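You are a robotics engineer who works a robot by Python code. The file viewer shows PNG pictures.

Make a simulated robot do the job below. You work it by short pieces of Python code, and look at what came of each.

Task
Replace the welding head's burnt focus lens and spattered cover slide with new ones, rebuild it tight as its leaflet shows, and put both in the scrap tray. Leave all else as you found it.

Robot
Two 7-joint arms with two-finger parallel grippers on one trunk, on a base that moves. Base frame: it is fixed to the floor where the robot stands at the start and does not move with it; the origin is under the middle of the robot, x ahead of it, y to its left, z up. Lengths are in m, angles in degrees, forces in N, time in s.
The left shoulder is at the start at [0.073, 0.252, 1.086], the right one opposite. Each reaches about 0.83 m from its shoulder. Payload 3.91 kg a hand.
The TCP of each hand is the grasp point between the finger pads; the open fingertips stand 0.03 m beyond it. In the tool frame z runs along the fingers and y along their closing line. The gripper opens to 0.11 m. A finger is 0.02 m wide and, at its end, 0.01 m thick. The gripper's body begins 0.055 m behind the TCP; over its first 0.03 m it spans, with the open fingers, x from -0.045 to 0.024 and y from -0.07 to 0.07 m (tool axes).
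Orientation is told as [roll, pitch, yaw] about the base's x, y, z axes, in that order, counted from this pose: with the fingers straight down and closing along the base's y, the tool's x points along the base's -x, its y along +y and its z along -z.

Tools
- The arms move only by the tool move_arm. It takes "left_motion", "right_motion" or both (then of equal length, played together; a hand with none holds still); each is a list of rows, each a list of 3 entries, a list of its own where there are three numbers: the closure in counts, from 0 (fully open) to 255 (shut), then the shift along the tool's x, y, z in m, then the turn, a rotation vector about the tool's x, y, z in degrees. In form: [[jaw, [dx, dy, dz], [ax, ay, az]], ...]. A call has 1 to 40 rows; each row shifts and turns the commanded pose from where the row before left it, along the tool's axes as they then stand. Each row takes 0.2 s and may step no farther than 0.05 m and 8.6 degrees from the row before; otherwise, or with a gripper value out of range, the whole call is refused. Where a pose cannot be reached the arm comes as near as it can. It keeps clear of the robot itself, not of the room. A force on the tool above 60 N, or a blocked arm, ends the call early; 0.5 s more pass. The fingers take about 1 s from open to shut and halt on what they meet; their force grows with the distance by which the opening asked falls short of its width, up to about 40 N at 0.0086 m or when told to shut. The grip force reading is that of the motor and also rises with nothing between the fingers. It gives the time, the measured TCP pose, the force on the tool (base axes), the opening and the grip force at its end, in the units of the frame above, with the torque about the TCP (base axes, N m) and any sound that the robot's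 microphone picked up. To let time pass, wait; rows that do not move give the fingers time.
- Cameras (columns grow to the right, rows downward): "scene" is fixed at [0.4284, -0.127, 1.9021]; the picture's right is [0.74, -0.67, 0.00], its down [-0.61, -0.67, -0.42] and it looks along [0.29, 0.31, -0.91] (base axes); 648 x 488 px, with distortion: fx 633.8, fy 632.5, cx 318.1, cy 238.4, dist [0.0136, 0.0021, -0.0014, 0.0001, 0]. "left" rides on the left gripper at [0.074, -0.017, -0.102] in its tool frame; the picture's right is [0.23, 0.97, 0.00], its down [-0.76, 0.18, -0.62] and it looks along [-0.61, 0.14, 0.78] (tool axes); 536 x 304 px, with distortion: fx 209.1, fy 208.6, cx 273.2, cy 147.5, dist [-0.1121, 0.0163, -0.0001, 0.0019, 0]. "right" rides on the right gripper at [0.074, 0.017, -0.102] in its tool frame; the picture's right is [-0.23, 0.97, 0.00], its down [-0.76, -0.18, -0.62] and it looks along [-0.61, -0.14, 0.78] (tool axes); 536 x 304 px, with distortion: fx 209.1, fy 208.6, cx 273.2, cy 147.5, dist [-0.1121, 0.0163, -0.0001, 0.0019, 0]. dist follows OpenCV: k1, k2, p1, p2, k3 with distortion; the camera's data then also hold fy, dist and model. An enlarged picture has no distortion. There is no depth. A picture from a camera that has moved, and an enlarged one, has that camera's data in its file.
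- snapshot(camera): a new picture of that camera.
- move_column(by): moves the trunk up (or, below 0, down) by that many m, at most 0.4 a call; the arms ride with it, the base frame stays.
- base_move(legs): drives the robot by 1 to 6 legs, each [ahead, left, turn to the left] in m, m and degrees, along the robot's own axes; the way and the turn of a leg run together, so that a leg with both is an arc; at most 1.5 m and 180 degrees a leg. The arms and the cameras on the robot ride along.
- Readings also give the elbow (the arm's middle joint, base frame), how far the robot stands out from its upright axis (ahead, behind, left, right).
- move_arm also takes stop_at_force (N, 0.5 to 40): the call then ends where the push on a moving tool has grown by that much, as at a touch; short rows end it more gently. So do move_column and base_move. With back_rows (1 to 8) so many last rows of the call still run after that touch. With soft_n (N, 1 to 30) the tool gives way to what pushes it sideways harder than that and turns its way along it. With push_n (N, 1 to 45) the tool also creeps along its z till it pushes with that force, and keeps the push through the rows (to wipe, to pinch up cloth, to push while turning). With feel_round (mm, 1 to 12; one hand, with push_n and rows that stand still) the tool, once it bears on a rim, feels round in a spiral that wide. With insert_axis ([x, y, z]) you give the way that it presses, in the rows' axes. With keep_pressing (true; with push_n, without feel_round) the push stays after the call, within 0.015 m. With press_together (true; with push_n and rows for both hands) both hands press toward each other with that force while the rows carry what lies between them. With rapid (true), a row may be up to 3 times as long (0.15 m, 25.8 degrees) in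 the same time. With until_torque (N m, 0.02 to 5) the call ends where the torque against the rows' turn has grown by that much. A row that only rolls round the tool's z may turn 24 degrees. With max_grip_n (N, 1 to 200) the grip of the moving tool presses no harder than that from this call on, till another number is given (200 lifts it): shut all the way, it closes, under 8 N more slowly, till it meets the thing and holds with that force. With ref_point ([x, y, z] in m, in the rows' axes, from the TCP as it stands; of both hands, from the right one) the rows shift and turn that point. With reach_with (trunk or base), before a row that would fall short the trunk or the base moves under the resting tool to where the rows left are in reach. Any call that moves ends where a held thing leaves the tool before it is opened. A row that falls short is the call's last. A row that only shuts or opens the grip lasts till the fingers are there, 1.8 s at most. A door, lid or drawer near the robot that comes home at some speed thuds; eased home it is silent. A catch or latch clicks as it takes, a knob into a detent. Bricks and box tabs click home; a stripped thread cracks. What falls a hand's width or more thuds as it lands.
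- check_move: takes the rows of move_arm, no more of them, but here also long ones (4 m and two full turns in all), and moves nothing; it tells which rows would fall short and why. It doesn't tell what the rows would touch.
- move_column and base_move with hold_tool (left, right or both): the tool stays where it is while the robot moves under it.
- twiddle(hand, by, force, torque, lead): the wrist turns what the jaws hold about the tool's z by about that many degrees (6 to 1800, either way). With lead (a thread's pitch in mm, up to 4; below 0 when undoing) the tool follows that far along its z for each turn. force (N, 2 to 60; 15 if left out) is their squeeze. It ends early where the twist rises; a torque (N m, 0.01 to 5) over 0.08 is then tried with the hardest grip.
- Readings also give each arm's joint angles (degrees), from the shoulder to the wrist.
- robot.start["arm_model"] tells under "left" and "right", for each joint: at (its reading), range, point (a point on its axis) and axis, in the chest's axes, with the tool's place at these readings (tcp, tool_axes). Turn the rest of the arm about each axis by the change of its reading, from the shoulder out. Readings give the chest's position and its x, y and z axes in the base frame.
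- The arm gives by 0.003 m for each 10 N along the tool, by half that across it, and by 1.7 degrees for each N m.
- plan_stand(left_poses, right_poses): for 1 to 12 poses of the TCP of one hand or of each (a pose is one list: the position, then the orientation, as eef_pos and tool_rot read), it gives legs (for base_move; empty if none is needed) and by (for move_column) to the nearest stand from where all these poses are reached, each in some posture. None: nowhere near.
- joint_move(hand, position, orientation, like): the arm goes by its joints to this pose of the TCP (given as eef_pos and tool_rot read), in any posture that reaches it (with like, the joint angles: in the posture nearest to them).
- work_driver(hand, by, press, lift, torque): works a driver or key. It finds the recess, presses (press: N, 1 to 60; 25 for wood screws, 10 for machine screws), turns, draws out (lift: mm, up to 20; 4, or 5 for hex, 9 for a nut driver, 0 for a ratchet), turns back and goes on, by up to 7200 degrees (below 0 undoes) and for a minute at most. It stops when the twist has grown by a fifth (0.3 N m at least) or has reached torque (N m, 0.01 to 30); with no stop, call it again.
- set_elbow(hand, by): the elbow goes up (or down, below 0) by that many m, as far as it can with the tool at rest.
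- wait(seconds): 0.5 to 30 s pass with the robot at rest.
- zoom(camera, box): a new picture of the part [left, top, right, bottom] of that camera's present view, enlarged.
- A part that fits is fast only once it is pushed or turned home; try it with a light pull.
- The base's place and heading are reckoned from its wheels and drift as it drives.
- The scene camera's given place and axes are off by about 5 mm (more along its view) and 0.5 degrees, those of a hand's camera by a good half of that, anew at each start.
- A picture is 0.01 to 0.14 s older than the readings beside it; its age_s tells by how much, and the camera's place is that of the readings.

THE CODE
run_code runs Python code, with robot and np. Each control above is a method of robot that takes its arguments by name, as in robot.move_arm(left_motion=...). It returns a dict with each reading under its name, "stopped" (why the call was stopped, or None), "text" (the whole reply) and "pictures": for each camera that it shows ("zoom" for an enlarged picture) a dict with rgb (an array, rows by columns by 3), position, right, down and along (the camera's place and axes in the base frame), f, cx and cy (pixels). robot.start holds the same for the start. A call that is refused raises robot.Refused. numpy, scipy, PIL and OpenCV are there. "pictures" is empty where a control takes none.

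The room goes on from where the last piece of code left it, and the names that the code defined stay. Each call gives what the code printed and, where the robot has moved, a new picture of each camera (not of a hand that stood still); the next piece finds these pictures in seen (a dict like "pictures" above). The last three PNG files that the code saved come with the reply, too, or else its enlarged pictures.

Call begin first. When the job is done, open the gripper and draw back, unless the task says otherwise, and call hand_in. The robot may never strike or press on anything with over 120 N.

Request:
begin()

```text
The code runs in /workdir/runs/start0.
time: 0.0
left_eef_pos: [0.3462, 0.2571, 1.2132]
left_tool_rot: [-0.1, 0.0, 0.0]
left_force: [-1.2, 0.0, 0.1]
left_ft_torque: [-0.01, 0.0, -0.02]
left_opening: 0.11
left_grip_force: 0.1
left_joint angles: [23.5, 137.0, 45.4, 109.3, -34.7, 97.5, -133.7]
left_elbow: [0.1282, 0.4623, 1.3375]
right_eef_pos: [0.3651, -0.0321, 1.1966]
right_tool_rot: [-0.1, 0.0, 0.0]
right_force: [-0.7, -0.2, 1.0]
right_ft_torque: [0.02, -0.01, 0.04]
right_opening: 0.1098
right_grip_force: 0.1
right_joint angles: [146.8, 13.7, -65.0, 96.1, -58.4, 115.2, -84.6]
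right_elbow: [0.3622, -0.3023, 1.2443]
trunk travel left (down, up): [-0.35, 0.164]
robot x, y, heading: [0.002, -0.0024, 0.2]
stands out: [0.442, 0.306, 0.543, 0.373]
chest position: [0.0557, -0.0008, 1.0959]
chest axes: [[0.8595, 0.0, -0.5112], [0.0, 1.0, 0.0], [0.5112, 0.0, 0.8595]]
at 0 s; pictures: scene, right, left
```

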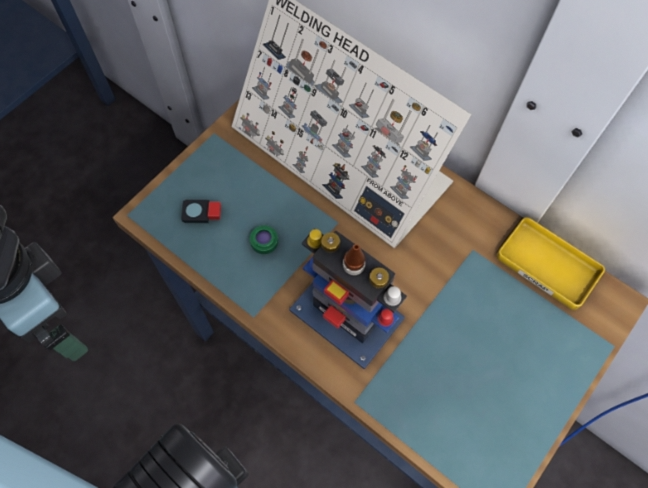

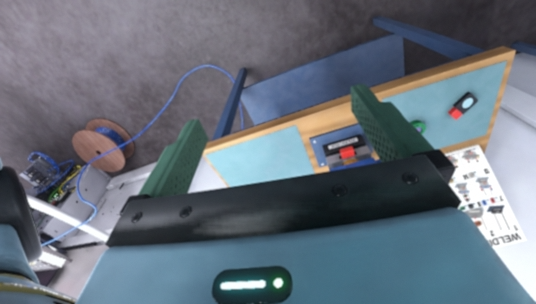

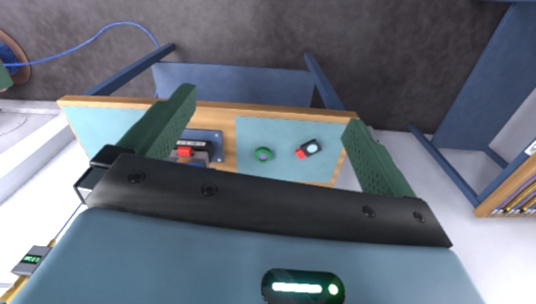

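```python
from PIL import Image
print(robot.start.keys())
r=robot.zoom(camera="scene", box=[225,0,475,250])
Image.fromarray(r['pictures']['zoom']['rgb']).save('a.png')
print(r['pictures']['zoom']['rgb'].shape)
r=robot.zoom(camera="scene", box=[280,215,420,370])
Image.fromarray(r['pictures']['zoom']['rgb']).save('b.png')
print(r['text'])
print(robot.start['arm_model'])
```

```text
dict_keys(['stopped', 'text', 'time', 'left_eef_pos', 'left_tool_rot', 'left_force', 'left_ft_torque', 'left_opening', 'left_grip_force', 'left_joint angles', 'left_elbow', 'right_eef_pos', 'right_tool_rot', 'right_force', 'right_ft_torque', 'right_opening', 'right_grip_force', 'right_joint angles', 'right_elbow', 'trunk travel left (down, up)', 'robot x, y, heading', 'stands out', 'chest position', 'chest axes', 'pictures', 'arm_model'])
(488, 648, 3)
3.14 times; it has an f, cx and cy of its own
{'left': {'at': [23.49, 137.01, 45.41, 109.28, -34.7, 97.54, -133.7], 'range': [[-66.0, 170.0], [-23.0, 147.0], [-147.0, 147.0], [2.0, 144.0], [-164.0, 164.0], [-115.0, 115.0], [-172.0, 172.0]], 'point': [[0.02, 0.182, 0.0], [0.02, 0.252, 0.0], [-0.0091, 0.3201, 0.067], [-0.0635, 0.4633, 0.245], [-0.0161, 0.407, 0.3167], [0.0928, 0.2572, 0.4134], [0.1209, 0.2572, 0.3662]], 'axis': [[0.0, -1.0, 0.0], [0.9171, 0.0, 0.3986], [0.2916, -0.6819, -0.6708], [0.844, 0.5135, -0.1551], [-0.5213, 0.7169, -0.463], [0.6218, 0.6906, 0.3694], [-0.5111, 0.0004, 0.8595]], 'slides': [False, False, False, False, False, False, False], 'tcp': [0.1899, 0.2571, 0.2501], 'tool_axes': [[-0.8595, 0.0003, -0.5111], [0.0005, 1.0, -0.0003], [0.5111, -0.0004, -0.8595]]}, 'right': {'at': [146.81, 13.69, -65.05, 96.07, -58.41, 115.16, -84.63], 'range': [[-66.0, 170.0], [-23.0, 147.0], [-147.0, 147.0], [2.0, 144.0], [-164.0, 164.0], [-115.0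, 115.0], [-172.0, 172.0]], 'point': [[0.02, -0.182, 0.0], [0.02, -0.252, 0.0], [0.0731, -0.2756, 0.0812], [0.19, -0.3044, 0.2829], [0.1765, -0.2201, 0.3401], [0.1159, -0.0319, 0.4075], [0.144, -0.0318, 0.3602]], 'axis': [[0.0, -1.0, 0.0], [0.8368, 0.0, -0.5475], [0.5319, -0.2367, 0.813], [-0.8134, -0.4099, 0.4128], [-0.2904, 0.901, 0.3223], [-0.8554, -0.0935, -0.5094], [0.5116, 0.0004, -0.8592]], 'slides': [False, False, False, False, False, False, False], 'tcp': [0.2131, -0.0318, 0.2442], 'tool_axes': [[-0.8592, 0.0001, -0.5116], [-0.0001, 1.0, 0.0004], [0.5116, 0.0004, -0.8592]]}}
at 0 s; pictures: a.png, b.png
```

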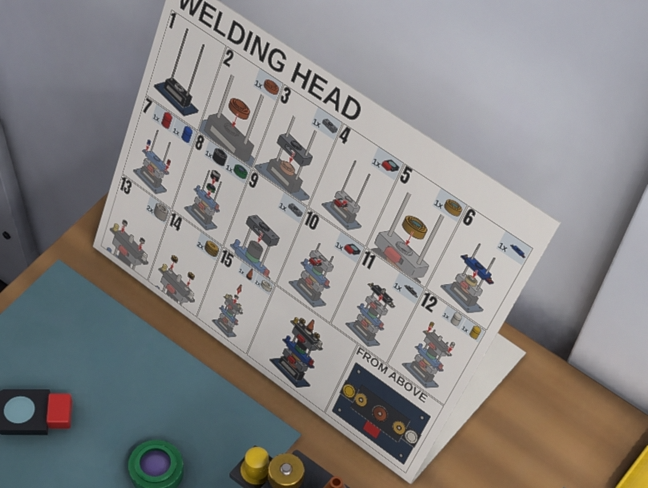

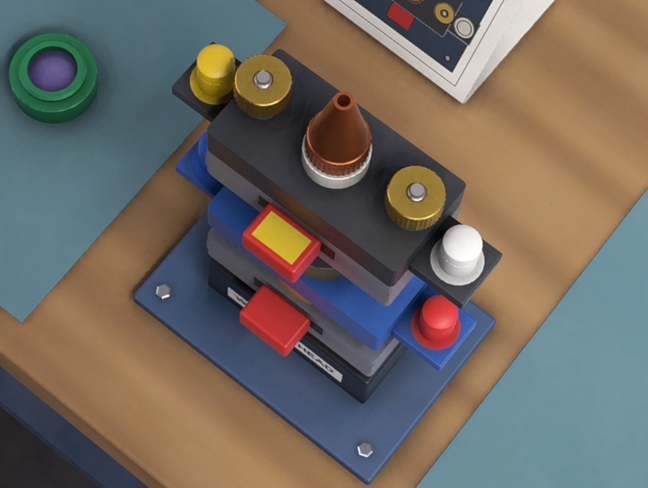

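```python
def zoom(cam, box, name):
    r=robot.zoom(camera=cam, box=list(map(int,box)))
    Image.fromarray(r['pictures']['zoom']['rgb']).save(name)
    return r['pictures']['zoom']
zoom('scene',[255,5,363,86],'a.png')
zoom('scene',[300,45,408,126],'b.png')
zoom('scene',[360,80,468,161],'c.png')
```

```text
at 0 s; pictures: a.png, b.png, c.png
```

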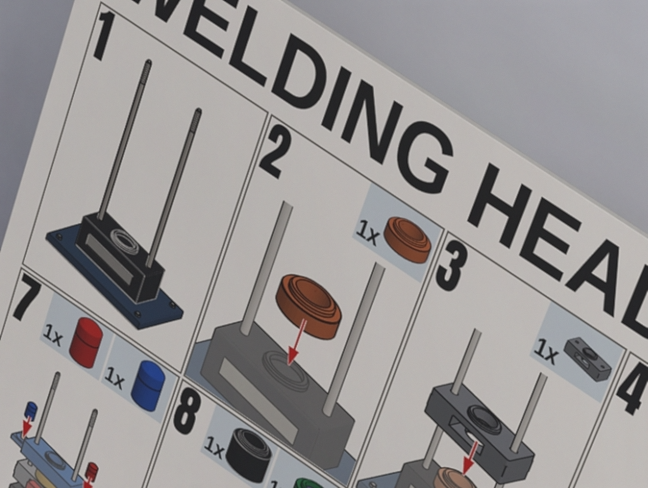

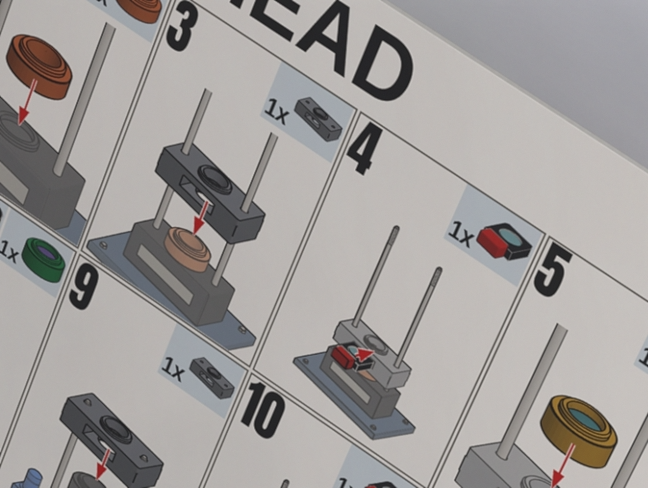

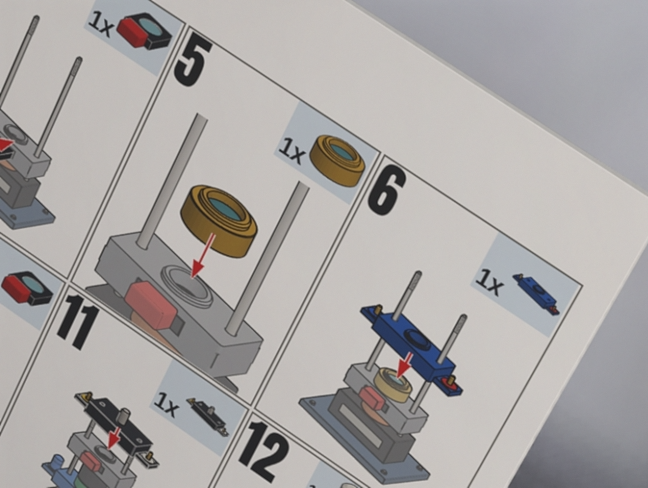

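```python
zoom('scene',[232,55,340,136],'a.png')
zoom('scene',[285,95,393,176],'b.png')
zoom('scene',[335,130,443,211],'c.png')
```

```text
at 0 s; pictures: a.png, b.png, c.png
```

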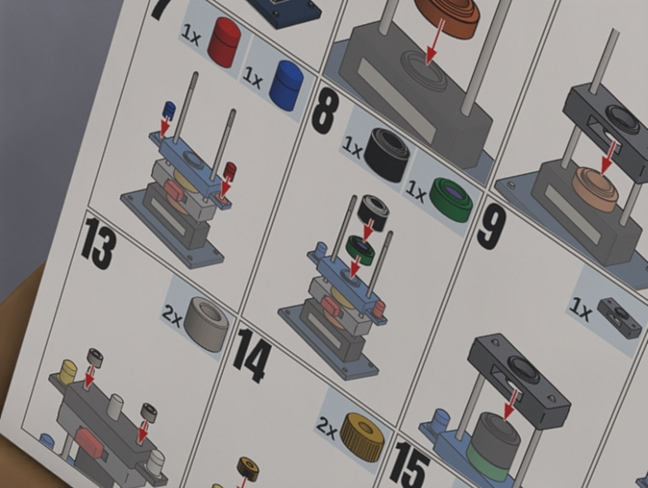

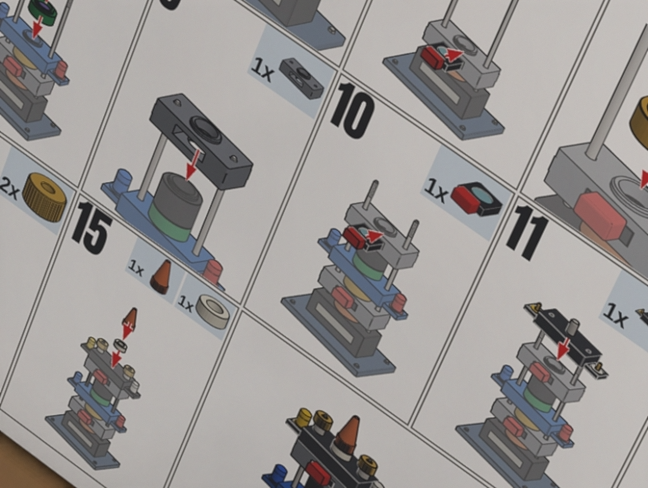

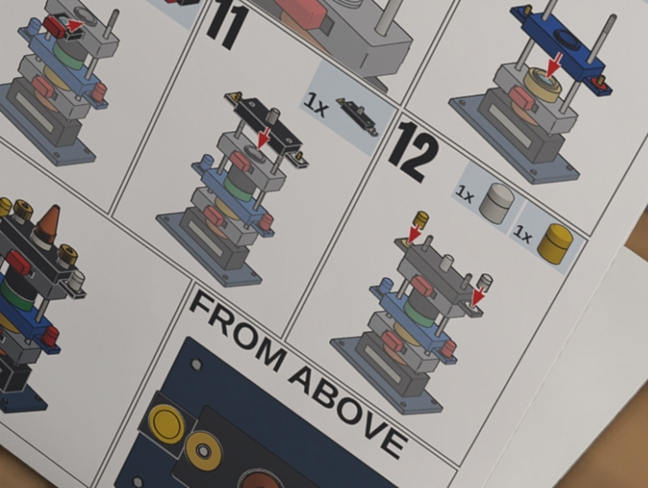

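```python
zoom('scene',[225,95,333,176],'a.png')
zoom('scene',[310,158,418,239],'b.png')
zoom('scene',[175,180,283,261],'c.png')
```

```text
at 0 s; pictures: a.png, b.png, c.png
```

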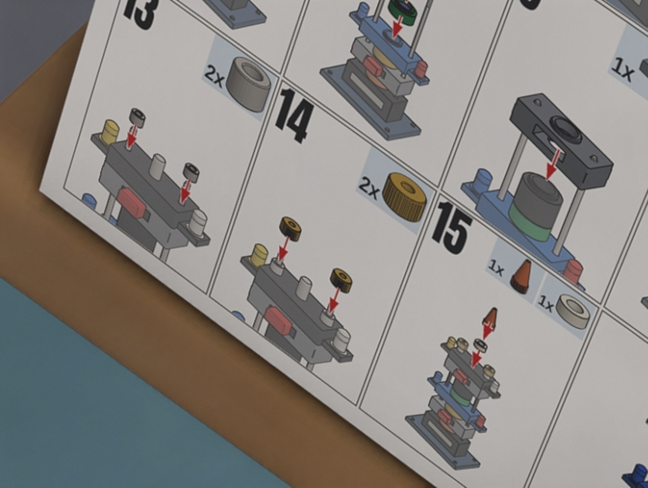

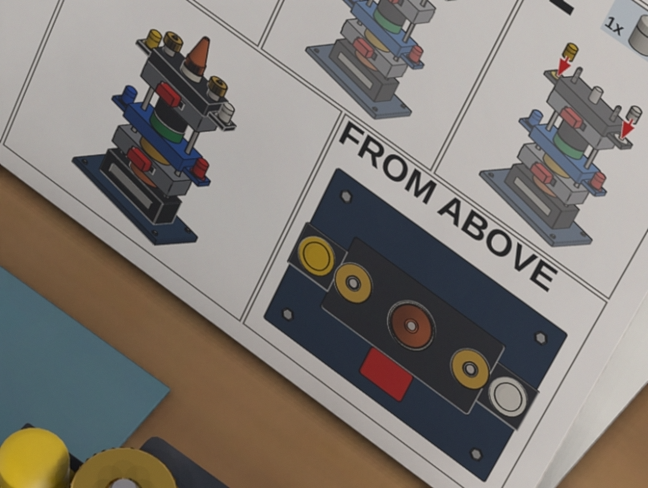

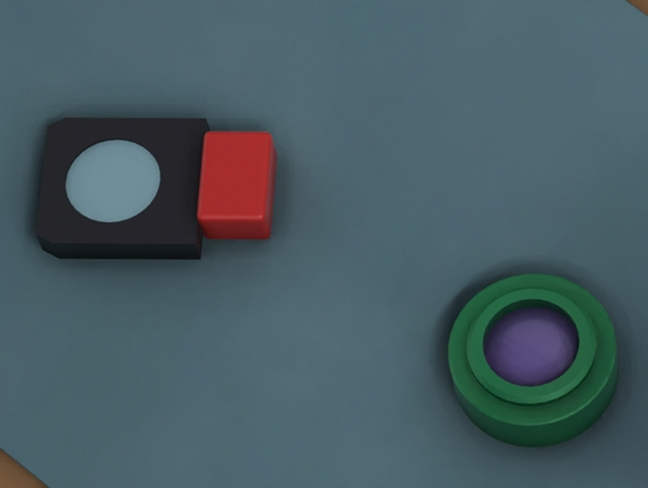

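```python
import cv2
from scipy.spatial.transform import Rotation as Rot
np.set_printoptions(precision=4, suppress=True, linewidth=160)
P=robot.start['pictures']
for k,v in P.items():
    print(k,{a:b for a,b in v.items() if a!='rgb'})
def ray(c,u,v):
    f=c['f']; fy=c.get('fy',f)
    K=np.array([[f,0,c['cx']],[0,fy,c['cy']],[0,0,1.]])
    d=np.array(c.get('dist',[0,0,0,0,0]),float)
    p=cv2.undistortPointsIter(np.array([[[u,v]]],float),K,d,None,None,(3,100,1e-9))[0,0]
    w=np.array(c['right'])*p[0]+np.array(c['down'])*p[1]+np.array(c['along'])
    return np.array(c['position'],float), w/np.linalg.norm(w)
def proj(c,X):
    X=np.atleast_2d(np.array(X,float))
    f=c['f']; fy=c.get('fy',f)
    K=np.array([[f,0,c['cx']],[0,fy,c['cy']],[0,0,1.]])
    d=np.array(c.get('dist',[0,0,0,0,0]),float)
    M=np.array([c['right'],c['down'],c['along']],float)
    Y=(X-np.array(c['position']))@M.T
    p,_=cv2.projectPoints(Y,np.zeros(3),np.zeros(3),K,d)
    return p[:,0,:].squeeze()
def atz(c,u,v,z):
    o,d=ray(c,u,v); return o+d*(z-o[2])/d[2]
def ataxis(c,u,v,ax,val):
    o,d=ray(c,u,v); return o+d*(val-o[ax])/d[ax]
def tri(*obs):
    A=np.zeros((3,3));b=np.zeros(3);rs=[]
    for c,u,v in obs:
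        o,d=ray(c,u,v);M=np.eye(3)-np.outer(d,d);A+=M;b+=M@o;rs.append((o,M))
    X=np.linalg.solve(A,b)
    return X,[round(float(np.linalg.norm(M@(X-o))),4) for o,M in rs]
print(tri((P['scene'],263,237),(P['left'],263,155)))
print(tri((P['scene'],194,210),(P['left'],312,148),(P['right'],468,102)))
print(tri((P['scene'],114,218),(P['left'],356,113),(P['right'],515,48)))
print(tri((P['scene'],334,317),(P['left'],184,152),(P['right'],348,153)))
```

```text
scene {'position': array([ 0.4284, -0.127 ,  1.9021]), 'right': array([ 0.738 , -0.6748,  0.    ]), 'down': array([-0.6114, -0.6686, -0.4232]), 'along': array([ 0.2856,  0.3123, -0.9061]), 'f': 633.8, 'cx': 318.1, 'cy': 238.4, 'fy': 632.5, 'dist': array([ 0.0136,  0.0021, -0.0014,  0.0001,  0.    ]), 'model': 'radial', 'age_s': 0.115}
right {'position': array([ 0.2909, -0.0152,  1.2989]), 'right': array([0.2268, 0.9739, 0.0005]), 'down': array([ 0.7612, -0.1776,  0.6237]), 'along': array([ 0.6075, -0.1411, -0.7817]), 'f': 209.1, 'cx': 273.2, 'cy': 147.5, 'fy': 208.6, 'dist': array([-0.1121,  0.0163, -0.0001,  0.0019,  0.    ]), 'model': 'radial', 'age_s': 0.031}
left {'position': array([0.2743, 0.239 , 1.3172]), 'right': array([-0.2271,  0.9739, -0.0012]), 'down': array([0.7615, 0.1784, 0.6232]), 'along': array([ 0.6071,  0.1406, -0.7821]), 'f': 209.1, 'cx': 273.2, 'cy': 147.5, 'fy': 208.6, 'dist': array([-0.1121,  0.0163, -0.0001,  0.0019,  0.    ]), 'model': 'radial', 'age_s': 0.03}
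(array([0.6886, 0.3069, 0.8345]), [0.0054, 0.0054])
(array([0.6301, 0.4461, 0.8251]), [0.0036, 0.0042, 0.0049])
(array([0.5043, 0.5424, 0.8053]), [0.0097, 0.012, 0.0062])
(array([0.6628, 0.0914, 0.9036]), [0.0039, 0.0035, 0.0038])
at 0 s; pictures: none, as the robot has not moved
```

```python
S=P['scene']
for n,(u,v) in dict(tbl_FL=(114,218),tbl_BR=(647,297),matL1=(130,215),matL2=(217,136),matL3=(335,223),matL4=(254,317),matR1=(356,402),matR2=(472,251),matR3=(613,345),base1=(290,310),base2=(366,369),base3=(405,318),trayA=(499,256),trayB=(525,217),trayC=(606,268),trayD=(579,309),leaf1=(232,126),leaf2=(394,247),leaf3=(453,181)).items():
    print(n,atz(S,u,v,0.81))
zoom('left',[150,110,260,192],'a.png')
zoom('right',[290,110,400,192],'b.png')
```

```text
tbl_FL [0.5115 0.5469 0.81  ]
tbl_BR [ 1.1336 -0.2408  0.81  ]
matL1 [0.538  0.5315 0.81  ]
matL2 [0.7763 0.5612 0.81  ]
matL3 [0.8187 0.2516 0.81  ]
matL4 [0.5821 0.2118 0.81  ]
matR1 [ 0.6129 -0.0205  0.81  ]
matR2 [0.9687 0.0345 0.81  ]
matR3 [ 1.015  -0.2536  0.81  ]
base1 [0.6386 0.1781 0.81  ]
base2 [0.6648 0.0085 0.81  ]
base3 [0.7811 0.0274 0.81  ]
trayA [ 0.9982 -0.0065  0.81  ]
trayB [1.0978 0.0137 0.81  ]
trayC [ 1.1256 -0.1562  0.81  ]
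trayD [ 1.0246 -0.1722  0.81  ]
leaf1 [0.8147 0.5597 0.81  ]
leaf2 [0.8663 0.1394 0.81  ]
leaf3 [1.055  0.1617 0.81  ]
at 0 s; pictures: a.png, b.png
```

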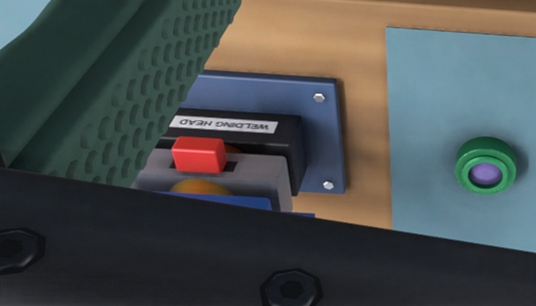

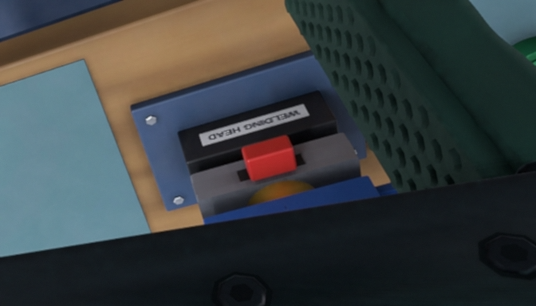

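```python
R0=np.diag([-1.,1,-1])
def rpy2R(rpy): return Rot.from_euler('xyz',rpy,degrees=True).as_matrix()@R0
def R2rpy(R): return Rot.from_matrix(R@R0.T).as_euler('xyz',degrees=True)
ST=dict(robot.start)
JAW={'left':0,'right':0}
def upd(r):
    for k,v in r.items():
        if k not in('pictures',): ST[k]=v
    return r
def pose(h): return np.array(ST[h+'_eef_pos'],float), rpy2R(ST[h+'_tool_rot'])
def rows_between(p0,R0_,p1,R1,jaw,step=0.04,astep=7.5,nmin=1):
    rv=Rot.from_matrix(R0_.T@R1).as_rotvec(degrees=True)
    n=max(nmin,int(np.ceil(np.linalg.norm(p1-p0)/step-1e-9)),int(np.ceil(np.linalg.norm(rv)/astep-1e-9)))
    rows=[];R=R0_.copy();dR=Rot.from_rotvec(rv/n,degrees=True).as_matrix()
    for i in range(n):
        rows.append([int(jaw),[float(x) for x in R.T@((p1-p0)/n)],[float(x) for x in rv/n]]);R=R@dR
    return rows
def show(h,r=None):
    r=r or ST
    print(h,'t',r.get('time'),'pos',r[h+'_eef_pos'],'rot',r[h+'_tool_rot'],'F',r[h+'_force'],'T',r[h+'_ft_torque'],'open',r[h+'_opening'],'grip',r[h+'_grip_force'],'J',r[h+'_joint angles'],'stop',r.get('stopped'))
def check(h,p,R,via=None):
    p0,Rr=pose(h)
    rows=rows_between(p0,Rr,np.array(p,float),R,JAW[h],step=0.1,astep=15)
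    r=robot.check_move(**{h+'_motion':rows}); return r['text']
yaw=8.5
def pl(p,rpy): return [list(p),list(rpy)]
for fmt in (0,1):
    try:
        f=(lambda p,r: list(p)+list(r)) if fmt==0 else pl
        r=robot.plan_stand(right_poses=[f([0.71,0.10,1.05],[0,0,yaw]),f([0.71,0.10,1.15],[0,0,yaw]),f([0.75,-0.15,0.84],[0,0,yaw])],left_poses=[f([0.71,0.10,1.15],[0,0,yaw]),f([0.63,0.45,0.84],[0,0,yaw])])
        print(r['text']); 
        r=robot.plan_stand(right_poses=[f([1.05,-0.08,0.87],[0,-45,yaw])])
        print(r['text']); break
    except Exception as e: print(e)
```

```text
legs: [[0.3, 0.075, 0.0]]
by: 0.1
legs: [[0.375, 0.0, 0.0]]
by: 0.0
at 0 s; pictures: scene
```

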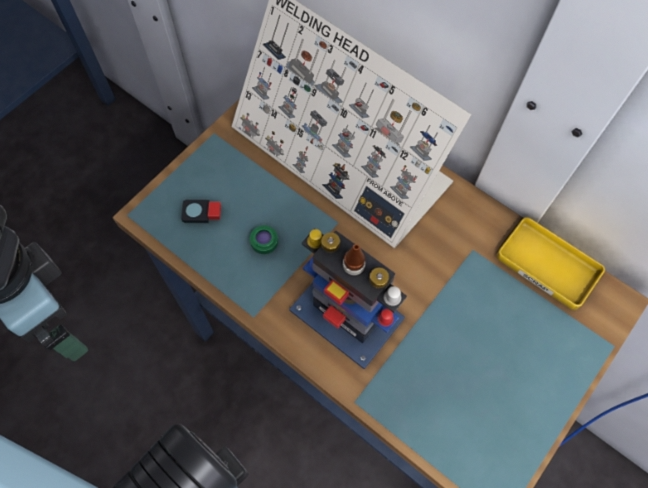

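```python
def go(h,p=None,R=None,jaw=None,step=0.04,astep=7.5,hold=0,quiet=False,**kw):
    p0,Rr=pose(h)
    p=p0 if p is None else np.array(p,float); R=Rr if R is None else R
    if jaw is not None: JAW[h]=int(jaw)
    rows=rows_between(p0,Rr,p,R,JAW[h],step,astep)
    rows+= [[JAW[h],[0,0,0],[0,0,0]]]*hold
    r=None
    for i in range(0,len(rows),40):
        r=upd(robot.move_arm(**{h+'_motion':rows[i:i+40]},**kw))
        if r['stopped']: break
    if not quiet: show(h,r)
    return r
r=go('left',R=rpy2R([0,25,0]))
print(r['text'])
```

```text
left t 1.2 pos [0.3476, 0.2575, 1.2141] rot [-0.2, 25.0, -0.1] F [0.8, -0.1, 0.5] T [0.02, 0.01, 0.01] open 0.11 grip 0.1 J [12.7, 142.8, 43.7, 98.2, -22.0, 112.5, -136.9] stop None
time: 1.2
left_eef_pos: [0.3476, 0.2575, 1.2141]
left_tool_rot: [-0.2, 25.0, -0.1]
left_force: [0.8, -0.1, 0.5]
left_ft_torque: [0.02, 0.01, 0.01]
left_opening: 0.11
left_grip_force: 0.1
left_joint angles: [12.7, 142.8, 43.7, 98.2, -22.0, 112.5, -136.9]
left_elbow: [0.1818, 0.4388, 1.3397]
right_eef_pos: [0.3656, -0.0321, 1.1964]
right_tool_rot: [-0.1, 0.0, 0.0]
right_force: [-0.7, 0.5, 0.7]
right_ft_torque: [-0.01, 0.04, 0.04]
right_opening: 0.1098
right_grip_force: 0.1
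right_joint angles: [146.8, 13.7, -65.1, 96.1, -58.4, 115.2, -84.6]
right_elbow: [0.3622, -0.3023, 1.2443]
left joints allow a turn about the tool's z of: [40.0, -310.0]
trunk travel left (down, up): [-0.35, 0.164]
robot x, y, heading: [0.002, -0.0024, 0.2]
stands out: [0.492, 0.306, 0.518, 0.373]
chest position: [0.0562, -0.0009, 1.0959]
chest axes: [[0.8592, 0.0, -0.5116], [0.0, 1.0, 0.0], [0.5116, 0.0, 0.8592]]
at 1 s; pictures: scene, left
```

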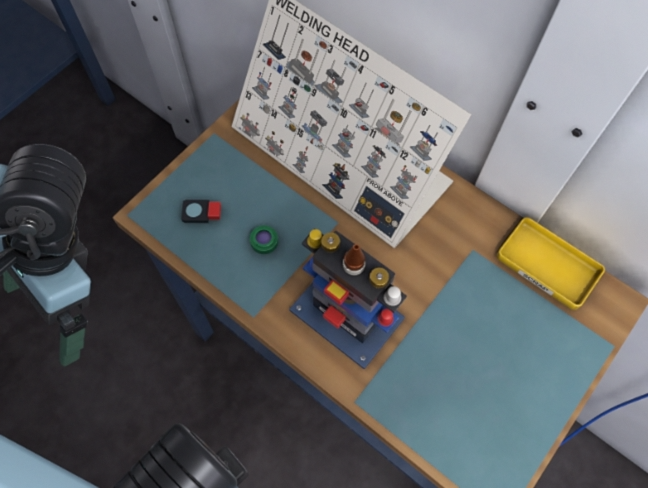

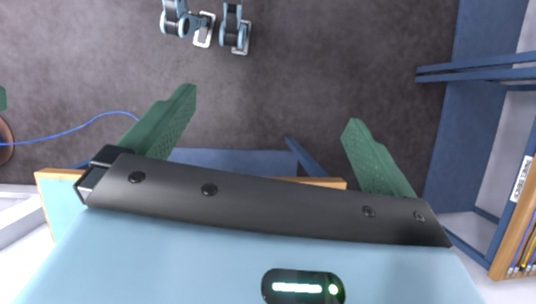

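```python
c=seen['left']
print(atz(c,240,55,0.02),atz(c,203,47,0.02),atz(c,229,47,0.45),atz(c,172,37,0.45))
z=zoom('left',[130,0,290,90],'a.png')
print(atz(c,230,149,0.2),atz(c,290,137,0.0))
```

```text
[0.1028 0.1159 0.02  ] [ 0.1007 -0.1057  0.02  ] [0.154  0.1077 0.45  ] [ 0.1584 -0.1207  0.45  ]
[0.6333 0.1661 0.2   ] [ 0.5352  0.5249 -0.    ]
at 1 s; pictures: a.png
```

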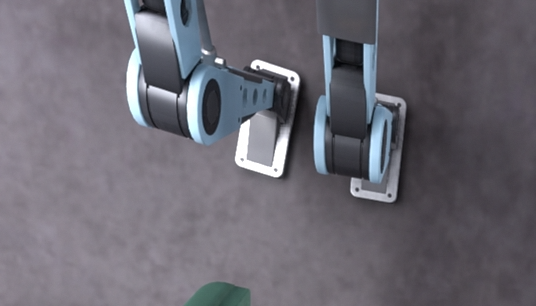

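```python
REF={}
REF['top']=zoom('scene',[300,220,408,301],'a.png')
REF['bot']=zoom('scene',[290,280,410,370],'b.png')
REF['tray']=zoom('scene',[490,210,620,310],'c.png')
for zz in (1.0,1.05,1.1): print(atz(S,354.3,236.9,zz))
go('left',R=rpy2R([0,0,0]))
r=upd(robot.move_column(by=0.1)); print(r['text'])
```

```text
[0.7565 0.1474 1.    ]
[0.7383 0.1322 1.05  ]
[0.7201 0.117  1.1   ]
left t 2.5 pos [0.3474, 0.2575, 1.214] rot [0.3, -0.3, 0.1] F [-0.1, -0.4, 0.1] T [0.0, -0.01, -0.01] open 0.11 grip 0.2 J [22.9, 136.7, 46.3, 109.3, -35.3, 97.8, -133.1] stop None
time: 4.2
left_eef_pos: [0.3474, 0.2565, 1.3148]
left_tool_rot: [0.3, 0.1, 0.0]
left_force: [0.3, -0.5, -0.4]
left_ft_torque: [-0.02, -0.02, -0.02]
left_opening: 0.11
left_grip_force: 0.1
left_joint angles: [7.2, 137.1, 48.9, 106.2, -38.2, 98.0, -133.4]
left_elbow: [0.1283, 0.4617, 1.4399]
right_eef_pos: [0.3639, -0.031, 1.2964]
right_tool_rot: [-0.1, 0.1, 0.0]
right_force: [-0.7, 0.5, -0.1]
right_ft_torque: [-0.02, 0.0, -0.03]
right_opening: 0.1098
right_grip_force: 0.1
right_joint angles: [135.7, 13.6, -66.9, 92.7, -61.3, 115.3, -89.2]
right_elbow: [0.3408, -0.307, 1.343]
trunk travel left (down, up): [-0.45, 0.064]
robot x, y, heading: [0.0021, -0.0024, 0.2]
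stands out: [0.43, 0.28, 0.543, 0.373]
chest position: [0.0298, -0.0007, 1.1988]
chest axes: [[0.9354, -0.0001, -0.3535], [0.0, 1.0, -0.0001], [0.3535, 0.0001, 0.9354]]
at 4 s; pictures: scene, right, left, a.png, b.png, c.png
```

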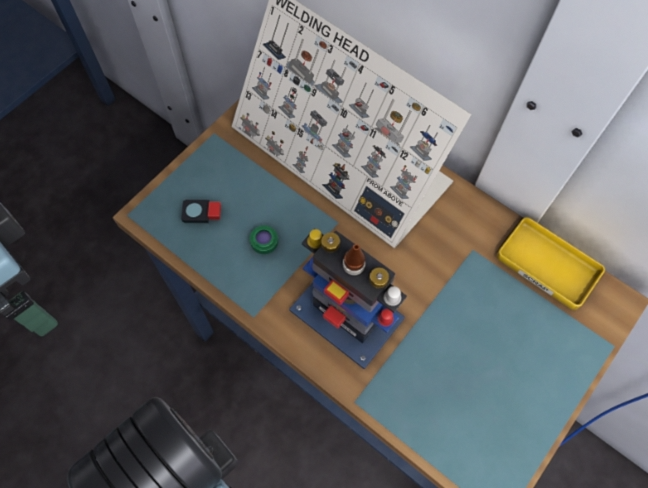

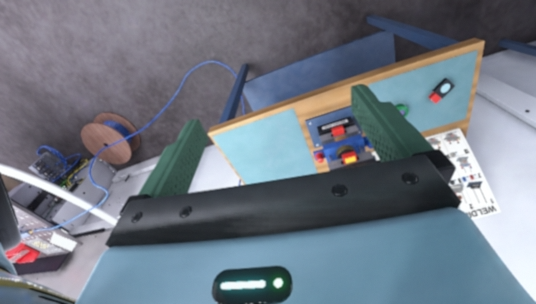

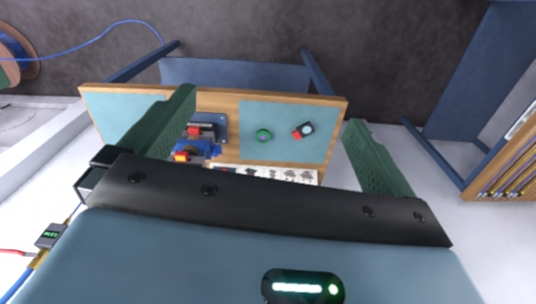

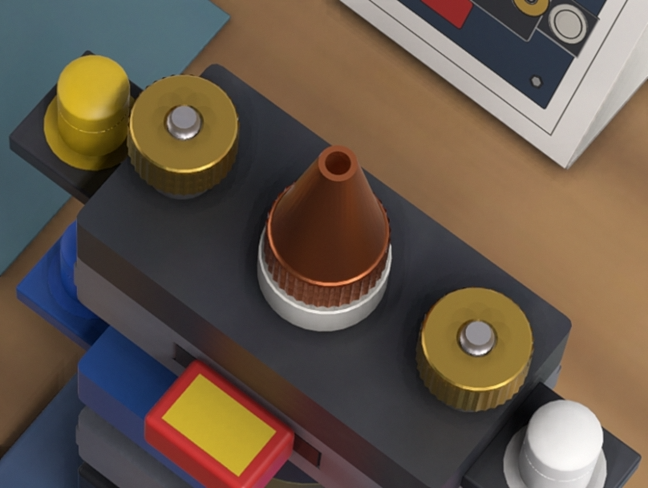

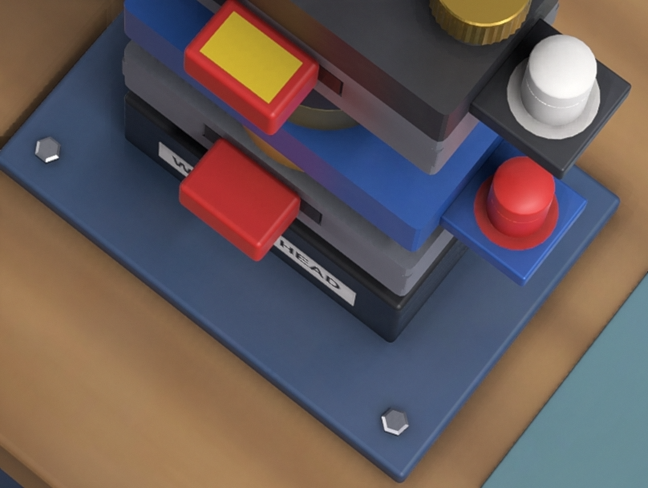

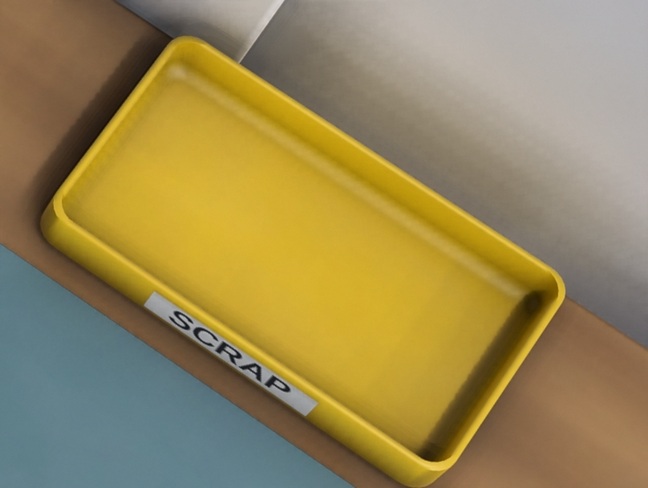

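```python
r=upd(robot.base_move(legs=[[0,0,8.3],[0.27,-0.005,0]])); print(r['text'])
```

```text
time: 7.4
left_eef_pos: [0.5759, 0.341, 1.3142]
left_tool_rot: [0.2, 0.0, 8.5]
left_force: [0.0, 0.5, -0.1]
left_ft_torque: [-0.01, 0.02, -0.04]
left_opening: 0.11
left_grip_force: 0.1
left_joint angles: [7.3, 137.0, 48.9, 106.3, -38.3, 97.9, -133.4]
left_elbow: [0.3296, 0.5121, 1.4369]
right_eef_pos: [0.6357, 0.0579, 1.2973]
right_tool_rot: [0.0, 0.1, 8.4]
right_force: [0.2, 0.8, -0.5]
right_ft_torque: [-0.01, -0.02, -0.01]
right_opening: 0.1098
right_grip_force: 0.1
right_joint angles: [135.8, 13.6, -66.9, 92.7, -61.4, 115.3, -89.3]
right_elbow: [0.6545, -0.217, 1.3427]
trunk travel left (down, up): [-0.45, 0.065]
robot x, y, heading: [0.2682, 0.0404, 8.5]
stands out: [0.428, 0.28, 0.543, 0.374]
chest position: [0.2995, 0.0402, 1.1991]
chest axes: [[0.9258, 0.137, -0.3524], [-0.1464, 0.9892, 0.0], [0.3486, 0.0516, 0.9358]]
at 7 s; pictures: scene, right, left
```

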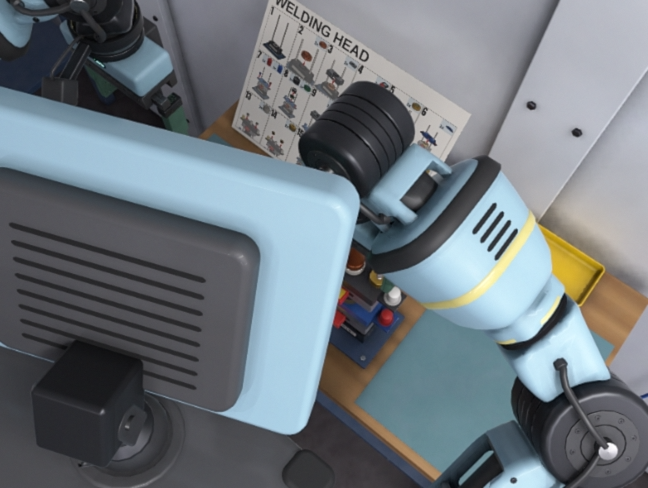

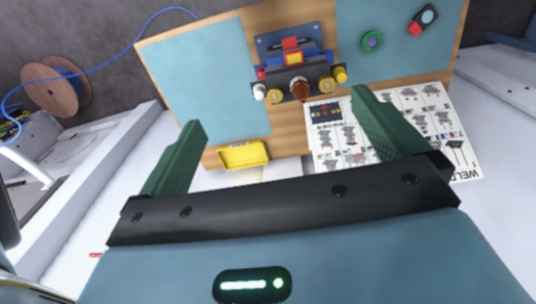

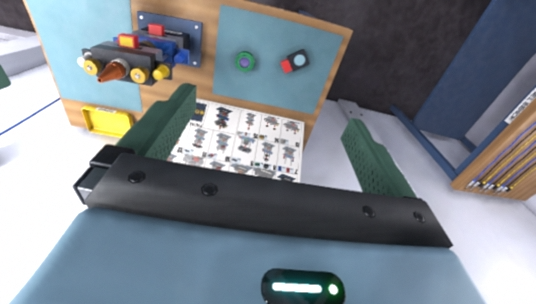

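```python
V={}
V['r0']=zoom('right',[220,15,380,106],'a.png')
V['l0']=zoom('left',[65,5,215,90],'b.png')
zoom('left',[160,95,320,186],'c.png')
print({a:b for a,b in V['r0'].items() if a!='rgb'})
```

```text
{'position': array([0.5609, 0.0625, 1.3998]), 'right': array([0.0816, 0.9966, 0.0007]), 'down': array([ 0.7789, -0.0643,  0.6239]), 'along': array([ 0.6219, -0.0504, -0.7815]), 'f': 629.6, 'cx': 179.8, 'cy': 432.0, 'age_s': 0.037}
at 7 s; pictures: a.png, b.png, c.png
```

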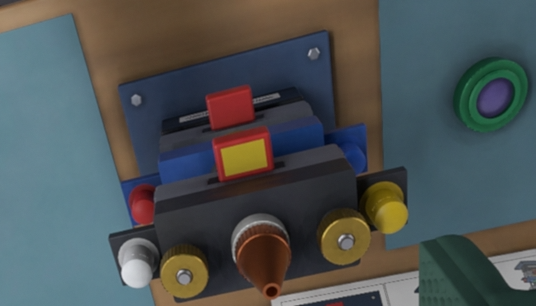

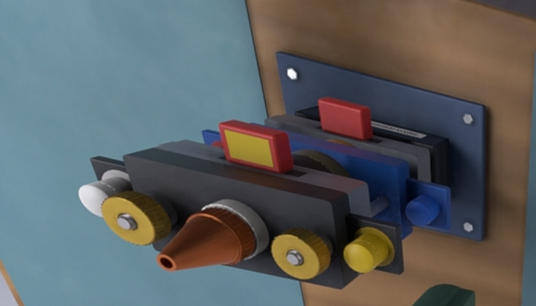

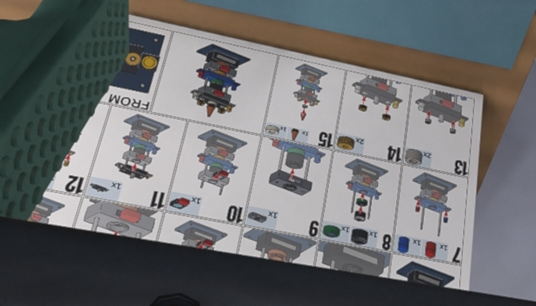

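```python
a,b=V['r0'],V['l0']
for n,p,q in [('rodR',(184,277.5),(124,222)),('rodL',(347.5,242.5),(293,258.5)),('noz',(272,291),(166,262.5)),('scrFR',(136,100),(292,74)),('scrFL',(314,53.5),(468,119))]:
    print(n,tri((a,*p),(b,*q)))
```

```text
rodR (array([0.7075, 0.053 , 1.0822]), [0.0, 0.0])
rodL (array([0.6955, 0.1396, 1.0813]), [0.0001, 0.0001])
noz (array([0.7019, 0.0962, 1.1172]), [0.0, 0.0])
scrFR (array([0.6652, 0.0191, 0.8376]), [0.0003, 0.0003])
scrFL (array([0.6447, 0.1605, 0.8353]), [0.0003, 0.0003])
at 7 s; pictures: none, as the robot has not moved
```

```python
C=np.array([0.7015,0.0963,0.]); HY=8.1
def Rz(a): return Rot.from_euler('z',a,degrees=True).as_matrix()
def W(u,v,z): return C+Rz(HY)@np.array([u,v,z],float)
def Hf(p): return Rz(HY).T@(np.array(p,float)-C)
def HR(roll=0,pitch=0,yaw=0): return rpy2R([roll,pitch,yaw+HY])
CAM={'left':dict(p=np.array([0.074,-0.017,-0.102]),r=np.array([0.23,0.97,0]),d=np.array([-0.76,0.18,-0.62]),a=np.array([-0.61,0.14,0.78])),
     'right':dict(p=np.array([0.074,0.017,-0.102]),r=np.array([-0.23,0.97,0]),d=np.array([-0.76,-0.18,-0.62]),a=np.array([-0.61,-0.14,0.78]))}
for h in CAM:
    c=seen[h]; p,R=pose(h)
    print(h,R.T@(c['position']-p),R.T@c['right'],R.T@c['down'],R.T@c['along'])
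for az,dist,z,pit in [(-40,0.17,1.08,-45),(-55,0.19,1.08,-45),(-70,0.2,1.08,-45),(-90,0.2,1.08,-45)]:
    p=W(-dist*np.cos(np.radians(az)),-dist*np.sin(np.radians(az)),z)
    print(az,check('left',p,HR(0,pit,az)))
```

```text
left [ 0.0725 -0.0181 -0.1026] [ 0.2261  0.9741 -0.0018] [-0.7622  0.1758 -0.623 ] [-0.6066  0.1423  0.7822]
right [ 0.0735  0.0155 -0.1024] [-0.2263  0.974  -0.0011] [-0.7601 -0.1774 -0.6252] [-0.6092 -0.1407  0.7804]
-40 left hand would fall short: row 3, 4 (row 3: joint 4 at its end (1 is at the shoulder); short by 0.045 m and 9.0 degrees; no clear posture reaches the last pose from here; it does with the base -0.071 m ahead and 0.071 to the left; it does with the tool turned by [-2.0, 26.0, -15.0] degrees about the base axes; with reach_with the robot looks for a place from which the rows are in reach)
-55 left hand would fall short: row 4, 5 (row 4: joint 4 at its end (1 is at the shoulder); short by 0.035 m and 9.0 degrees; the last pose is in reach with the trunk moved by -0.2 m; with reach_with the robot looks for a place from which the rows are in reach)
-70 left hand would fall short: row 5, 6 (row 5: joint 7 at its end (1 is at the shoulder); short by 0.005 m and 2.0 degrees; another posture of the arm reaches the last pose; with reach_with the robot looks for a place from which the rows are in reach)
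-90 left hand would fall short: row 5, 6, 7 (row 5: joint 1, 7 at its end (1 is at the shoulder); short by 0.023 m and 9.0 degrees; another posture of the arm reaches the last pose; with reach_with the robot looks for a place from which the rows are in reach)
at 7 s; pictures: scene
```

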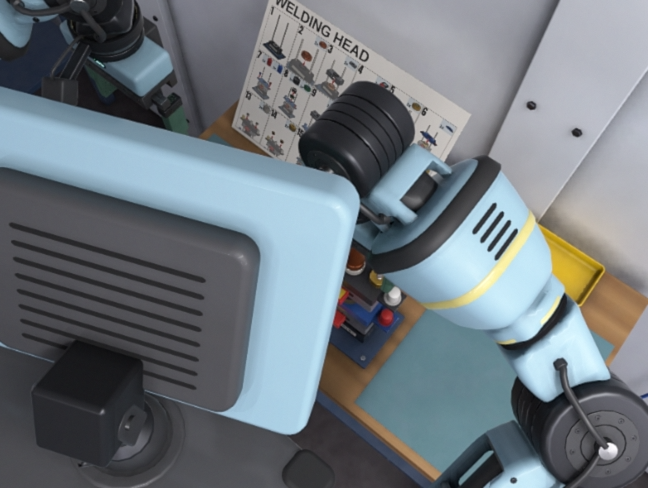

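```python
from scipy.optimize import least_squares
AM=robot.start['arm_model']
def chest():
    return np.array(ST['chest position'],float), np.array(ST['chest axes'],float).T
def fk(h,q,full=False):
    m=AM[h]; R=np.eye(3); t=np.zeros(3); pts=[]
    for i in range(7):
        a=np.array(m['axis'][i]);a=a/np.linalg.norm(a);p=np.array(m['point'][i])
        pts.append(R@p+t)
        Ri=Rot.from_rotvec(a*np.radians(q[i]-m['at'][i])).as_matrix()
        t=t+R@(p-Ri@p); R=R@Ri
    cp,cR=chest()
    P_=cp+cR@(R@np.array(m['tcp'])+t); RR=cR@R@np.array(m['tool_axes']).T
    if full: return P_,RR,[cp+cR@x for x in pts]
    return P_,RR
for h in('left','right'):
    p,R=fk(h,ST[h+'_joint angles']); print(p,R2rpy(R),pose(h)[0])
def iks(h,p,R,n=30,seed=0):
    rng=np.random.default_rng(seed); rg=np.array(AM[h]['range']); out=[]
    mid=rg.mean(1); half=(rg[:,1]-rg[:,0])/2
    for k in range(n):
        q0=rg[:,0]+(0.1+0.8*rng.random(7))*(rg[:,1]-rg[:,0])
        def f(q):
            a,b=fk(h,q)
            return np.r_[(a-p)*1000,Rot.from_matrix(b.T@R).as_rotvec(degrees=True)*3,1.0*((q-mid)/half)**3]
        s=least_squares(f,q0,bounds=(rg[:,0],rg[:,1]),max_nfev=60)
        if np.linalg.norm(s.fun[:6])<2:
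            if not any(np.abs(s.x-o).max()<12 for o in out): out.append(s.x)
    res=[]
    for q in out:
        mg=np.minimum(q-rg[:,0],rg[:,1]-q).min()
        res.append((mg,q,fk(h,q,True)[2][3]))
    res.sort(key=lambda x:-x[0]); return res
def pik(h,p,R,n=12):
    for mg,q,e in iks(h,p,R,n)[:4]: print('  mg %.0f'%mg,np.round(q),'elbow(H)',Hf(e))
import time; t=time.time()
print('R top'); pik('right',W(0,-0.044,1.10),HR())
print('R top high'); pik('right',W(0,0,1.22),HR())
print('R top90'); pik('right',W(0,0,1.10),HR(0,0,90))
print('R mat'); pik('right',W(0,-0.25,0.86),HR())
print(time.time()-t)
```

```text
[0.5766 0.3412 1.3141] [ 0.3225 -0.1162  8.4225] [0.5759 0.341  1.3142]
[0.6357 0.058  1.2972] [-0.0127 -0.0662  8.4748] [0.6357 0.0579 1.2973]
R top
  mg 28 [130.  21. -97. 102. 108. -87.  80.] elbow(H) [-0.0817 -0.3414  1.2971]
  mg 28 [ 130.   21.  -96.  102.  -72.   87. -100.] elbow(H) [-0.0812 -0.3418  1.2953]
R top high
  mg 19 [ 142.   12.  -92.   86.  -60.   96. -104.] elbow(H) [-0.1003 -0.2879  1.3618]
  mg 17 [139.  12. -89.  86. 118. -98.  77.] elbow(H) [-0.0946 -0.2878  1.3518]
R top90
  mg 26 [128.  14. -93.  97. 107. -89.  -8.] elbow(H) [-0.0694 -0.3007  1.2874]
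  mg 4 [ 140.   12. -108.   97.  -62.   77.  168.] elbow(H) [-0.0912 -0.2899  1.3449]
R mat
  mg 33 [ 102.   52. -104.  111.   77.  -72.   62.] elbow(H) [-0.1605 -0.494   1.1496]
  mg 33 [ 91.  53. -91. 111.  73. -79.  60.] elbow(H) [-0.173  -0.4969  1.1158]
  mg 33 [  90.   53.  -90.  111. -108.   80. -120.] elbow(H) [-0.1739 -0.497   1.1135]
  mg 24 [ 73.  51. -68. 111.  66. -91.  56.] elbow(H) [-0.1939 -0.4898  1.0589]
7.9071173667907715
at 7 s; pictures: none, as the robot has not moved
```

```python
for az,dist,z,pit in [(-45,0.15,1.06,-40),(-65,0.17,1.06,-45),(-90,0.19,1.08,-45)]:
    p=W(-dist*np.cos(np.radians(az)),-dist*np.sin(np.radians(az)),z)
    print(az); pik('left',p,HR(0,pit,az))
print('lens'); pik('left',W(0.02,0.21,0.86),HR())
print('slide'); pik('left',W(-0.03,0.33,0.86),HR(0,0,45))
print('top'); pik('left',W(0,0,1.1),HR())
```

```text
-45
-65
  mg 1 [ 67.  62. -41. 143.  81. -65.   6.] elbow(H) [-0.2501  0.5398  1.0903]
  mg 1 [-19. 121.  34. 143.  86. -21.  14.] elbow(H) [-0.2513  0.5295  1.3203]
  mg 1 [ 100.   70.  -77.  143.  -97.   50. -171.] elbow(H) [-0.2524  0.5576  1.1719]
  mg 1 [ 130.   70. -110.  143.  -96.   39. -169.] elbow(H) [-0.2528  0.5564  1.2282]
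-90
  mg 29 [107.  64. -82. 115. -58.  61. 134.] elbow(H) [-0.2183  0.5406  1.186 ]
  mg 29 [ 79.  57. -46. 115. -70.  76. 141.] elbow(H) [-0.2104  0.5223  1.1057]
  mg 29 [ 79.  57. -46. 115. 110. -76. -39.] elbow(H) [-0.2103  0.5223  1.1056]
  mg 22 [-27. 125.  40. 115. -28.  43. 109.] elbow(H) [-0.2209  0.514   1.3167]
lens
  mg 38 [ 103.   43. -106.  106.   79.  -72.   65.] elbow(H) [-0.1297  0.4604  1.1508]
  mg 38 [  98.   44.  -98.  106. -104.   76. -116.] elbow(H) [-0.137   0.4638  1.1289]
  mg 36 [ 94.  44. -93. 106.  74. -79.  63.] elbow(H) [-0.1416  0.4648  1.1152]
  mg 21 [ 75.  42. -68. 106.  64. -94.  58.] elbow(H) [-0.1674  0.4552  1.044 ]
slide
  mg 29 [ 83.  65. -83. 115.  72. -79.  96.] elbow(H) [-0.2412  0.5441  1.1195]
  mg 29 [ 71.  64. -68. 115.  69. -84.  94.] elbow(H) [-0.2513  0.541   1.0922]
  mg 29 [  85.   65.  -85.  115. -108.   78.  -84.] elbow(H) [-0.2402  0.5443  1.1222]
  mg 23 [ 56.  60. -49. 115.  64. -92.  90.] elbow(H) [-0.2656  0.5295  1.0501]
top
  mg 28 [130.  13. -96.  96. -72.  87. -99.] elbow(H) [-0.0751  0.2993  1.298 ]
  mg 26 [128.  13. -94.  96. 107. -89.  82.] elbow(H) [-0.072   0.3002  1.2881]
at 7 s; pictures: none, as the robot has not moved
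```

```python
p=W(-0.06,0.30,1.22); R=HR(0,-20,-30)
pik('left',p,R)
sol=[q for mg,q,e in iks('left',p,R,16) if q[5]<0 and q[2]<0]
print(sol[0])
r=upd(robot.joint_move(hand='left',position=list(p),orientation=list(R2rpy(R)),like=[float(x) for x in sol[0]])); print(r['text'])
```

```text
mg 19 [  6. 114.  46. 125. 119. -79.  20.] elbow(H) [-0.329   0.5477  1.3381]
  mg 16 [131.  71. -71. 125. 109. -99.  29.] elbow(H) [-0.2647  0.5582  1.2492]
  mg 15 [ 129.   70.  -69.  125.  -71.  100. -151.] elbow(H) [-0.2624  0.5578  1.2463]
  mg 14 [  -1.  112.   54.  125.  -63.   82. -158.] elbow(H) [-0.3191  0.5526  1.3231]
[131.0161  70.5339 -70.8077 124.7061 109.301  -98.9699  28.9148]
time: 13.2
left_eef_pos: [0.6004, 0.3848, 1.2195]
left_tool_rot: [0.1, -20.3, -21.9]
left_force: [-0.3, 0.7, 0.3]
left_ft_torque: [0.0, 0.02, -0.03]
left_opening: 0.11
left_grip_force: 0.0
left_joint angles: [122.9, 70.8, -66.9, 125.5, 106.7, -98.4, 28.6]
left_elbow: [0.3568, 0.6114, 1.2529]
right_eef_pos: [0.6361, 0.0581, 1.2971]
right_tool_rot: [0.0, 0.1, 8.4]
right_force: [-1.0, 0.6, 0.1]
right_ft_torque: [0.0, 0.02, -0.01]
right_opening: 0.1098
right_grip_force: 0.0
right_joint angles: [130.9, 13.6, -66.1, 93.9, -63.7, 115.5, -89.0]
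right_elbow: [0.6543, -0.2167, 1.3449]
trunk travel left (down, up): [-0.45, 0.065]
robot x, y, heading: [0.2683, 0.0404, 8.5]
stands out: [0.429, 0.28, 0.63, 0.373]
chest position: [0.2937, 0.039, 1.212]
chest axes: [[0.9377, 0.1388, -0.3186], [-0.1464, 0.9892, -0.0001], [0.3152, 0.0467, 0.9479]]
at 13 s; pictures: scene, left
```

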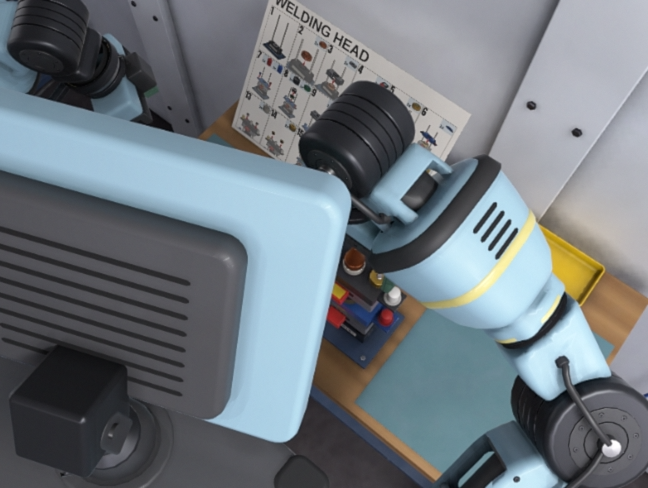

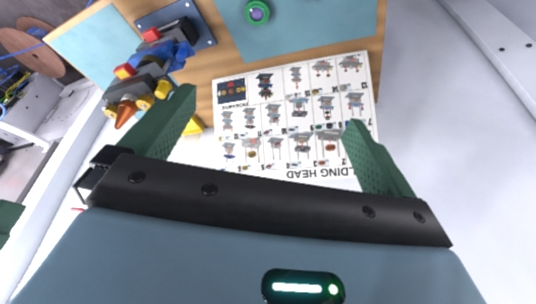

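```python
def zoomr(cam,box,name,up=2):
    r=robot.zoom(camera=cam, box=list(map(int,box)))
    z=r['pictures']['zoom']
    im=Image.fromarray(z['rgb']).rotate(180)
    im.resize((im.width*up,im.height*up),Image.LANCZOS).save(name); return z
zoomr('left',[285,50,375,101],'a.png')
zoomr('left',[280,85,370,136],'b.png')
zoomr('left',[205,65,295,116],'c.png')
```

```text
at 13 s; pictures: a.png, b.png, c.png
```

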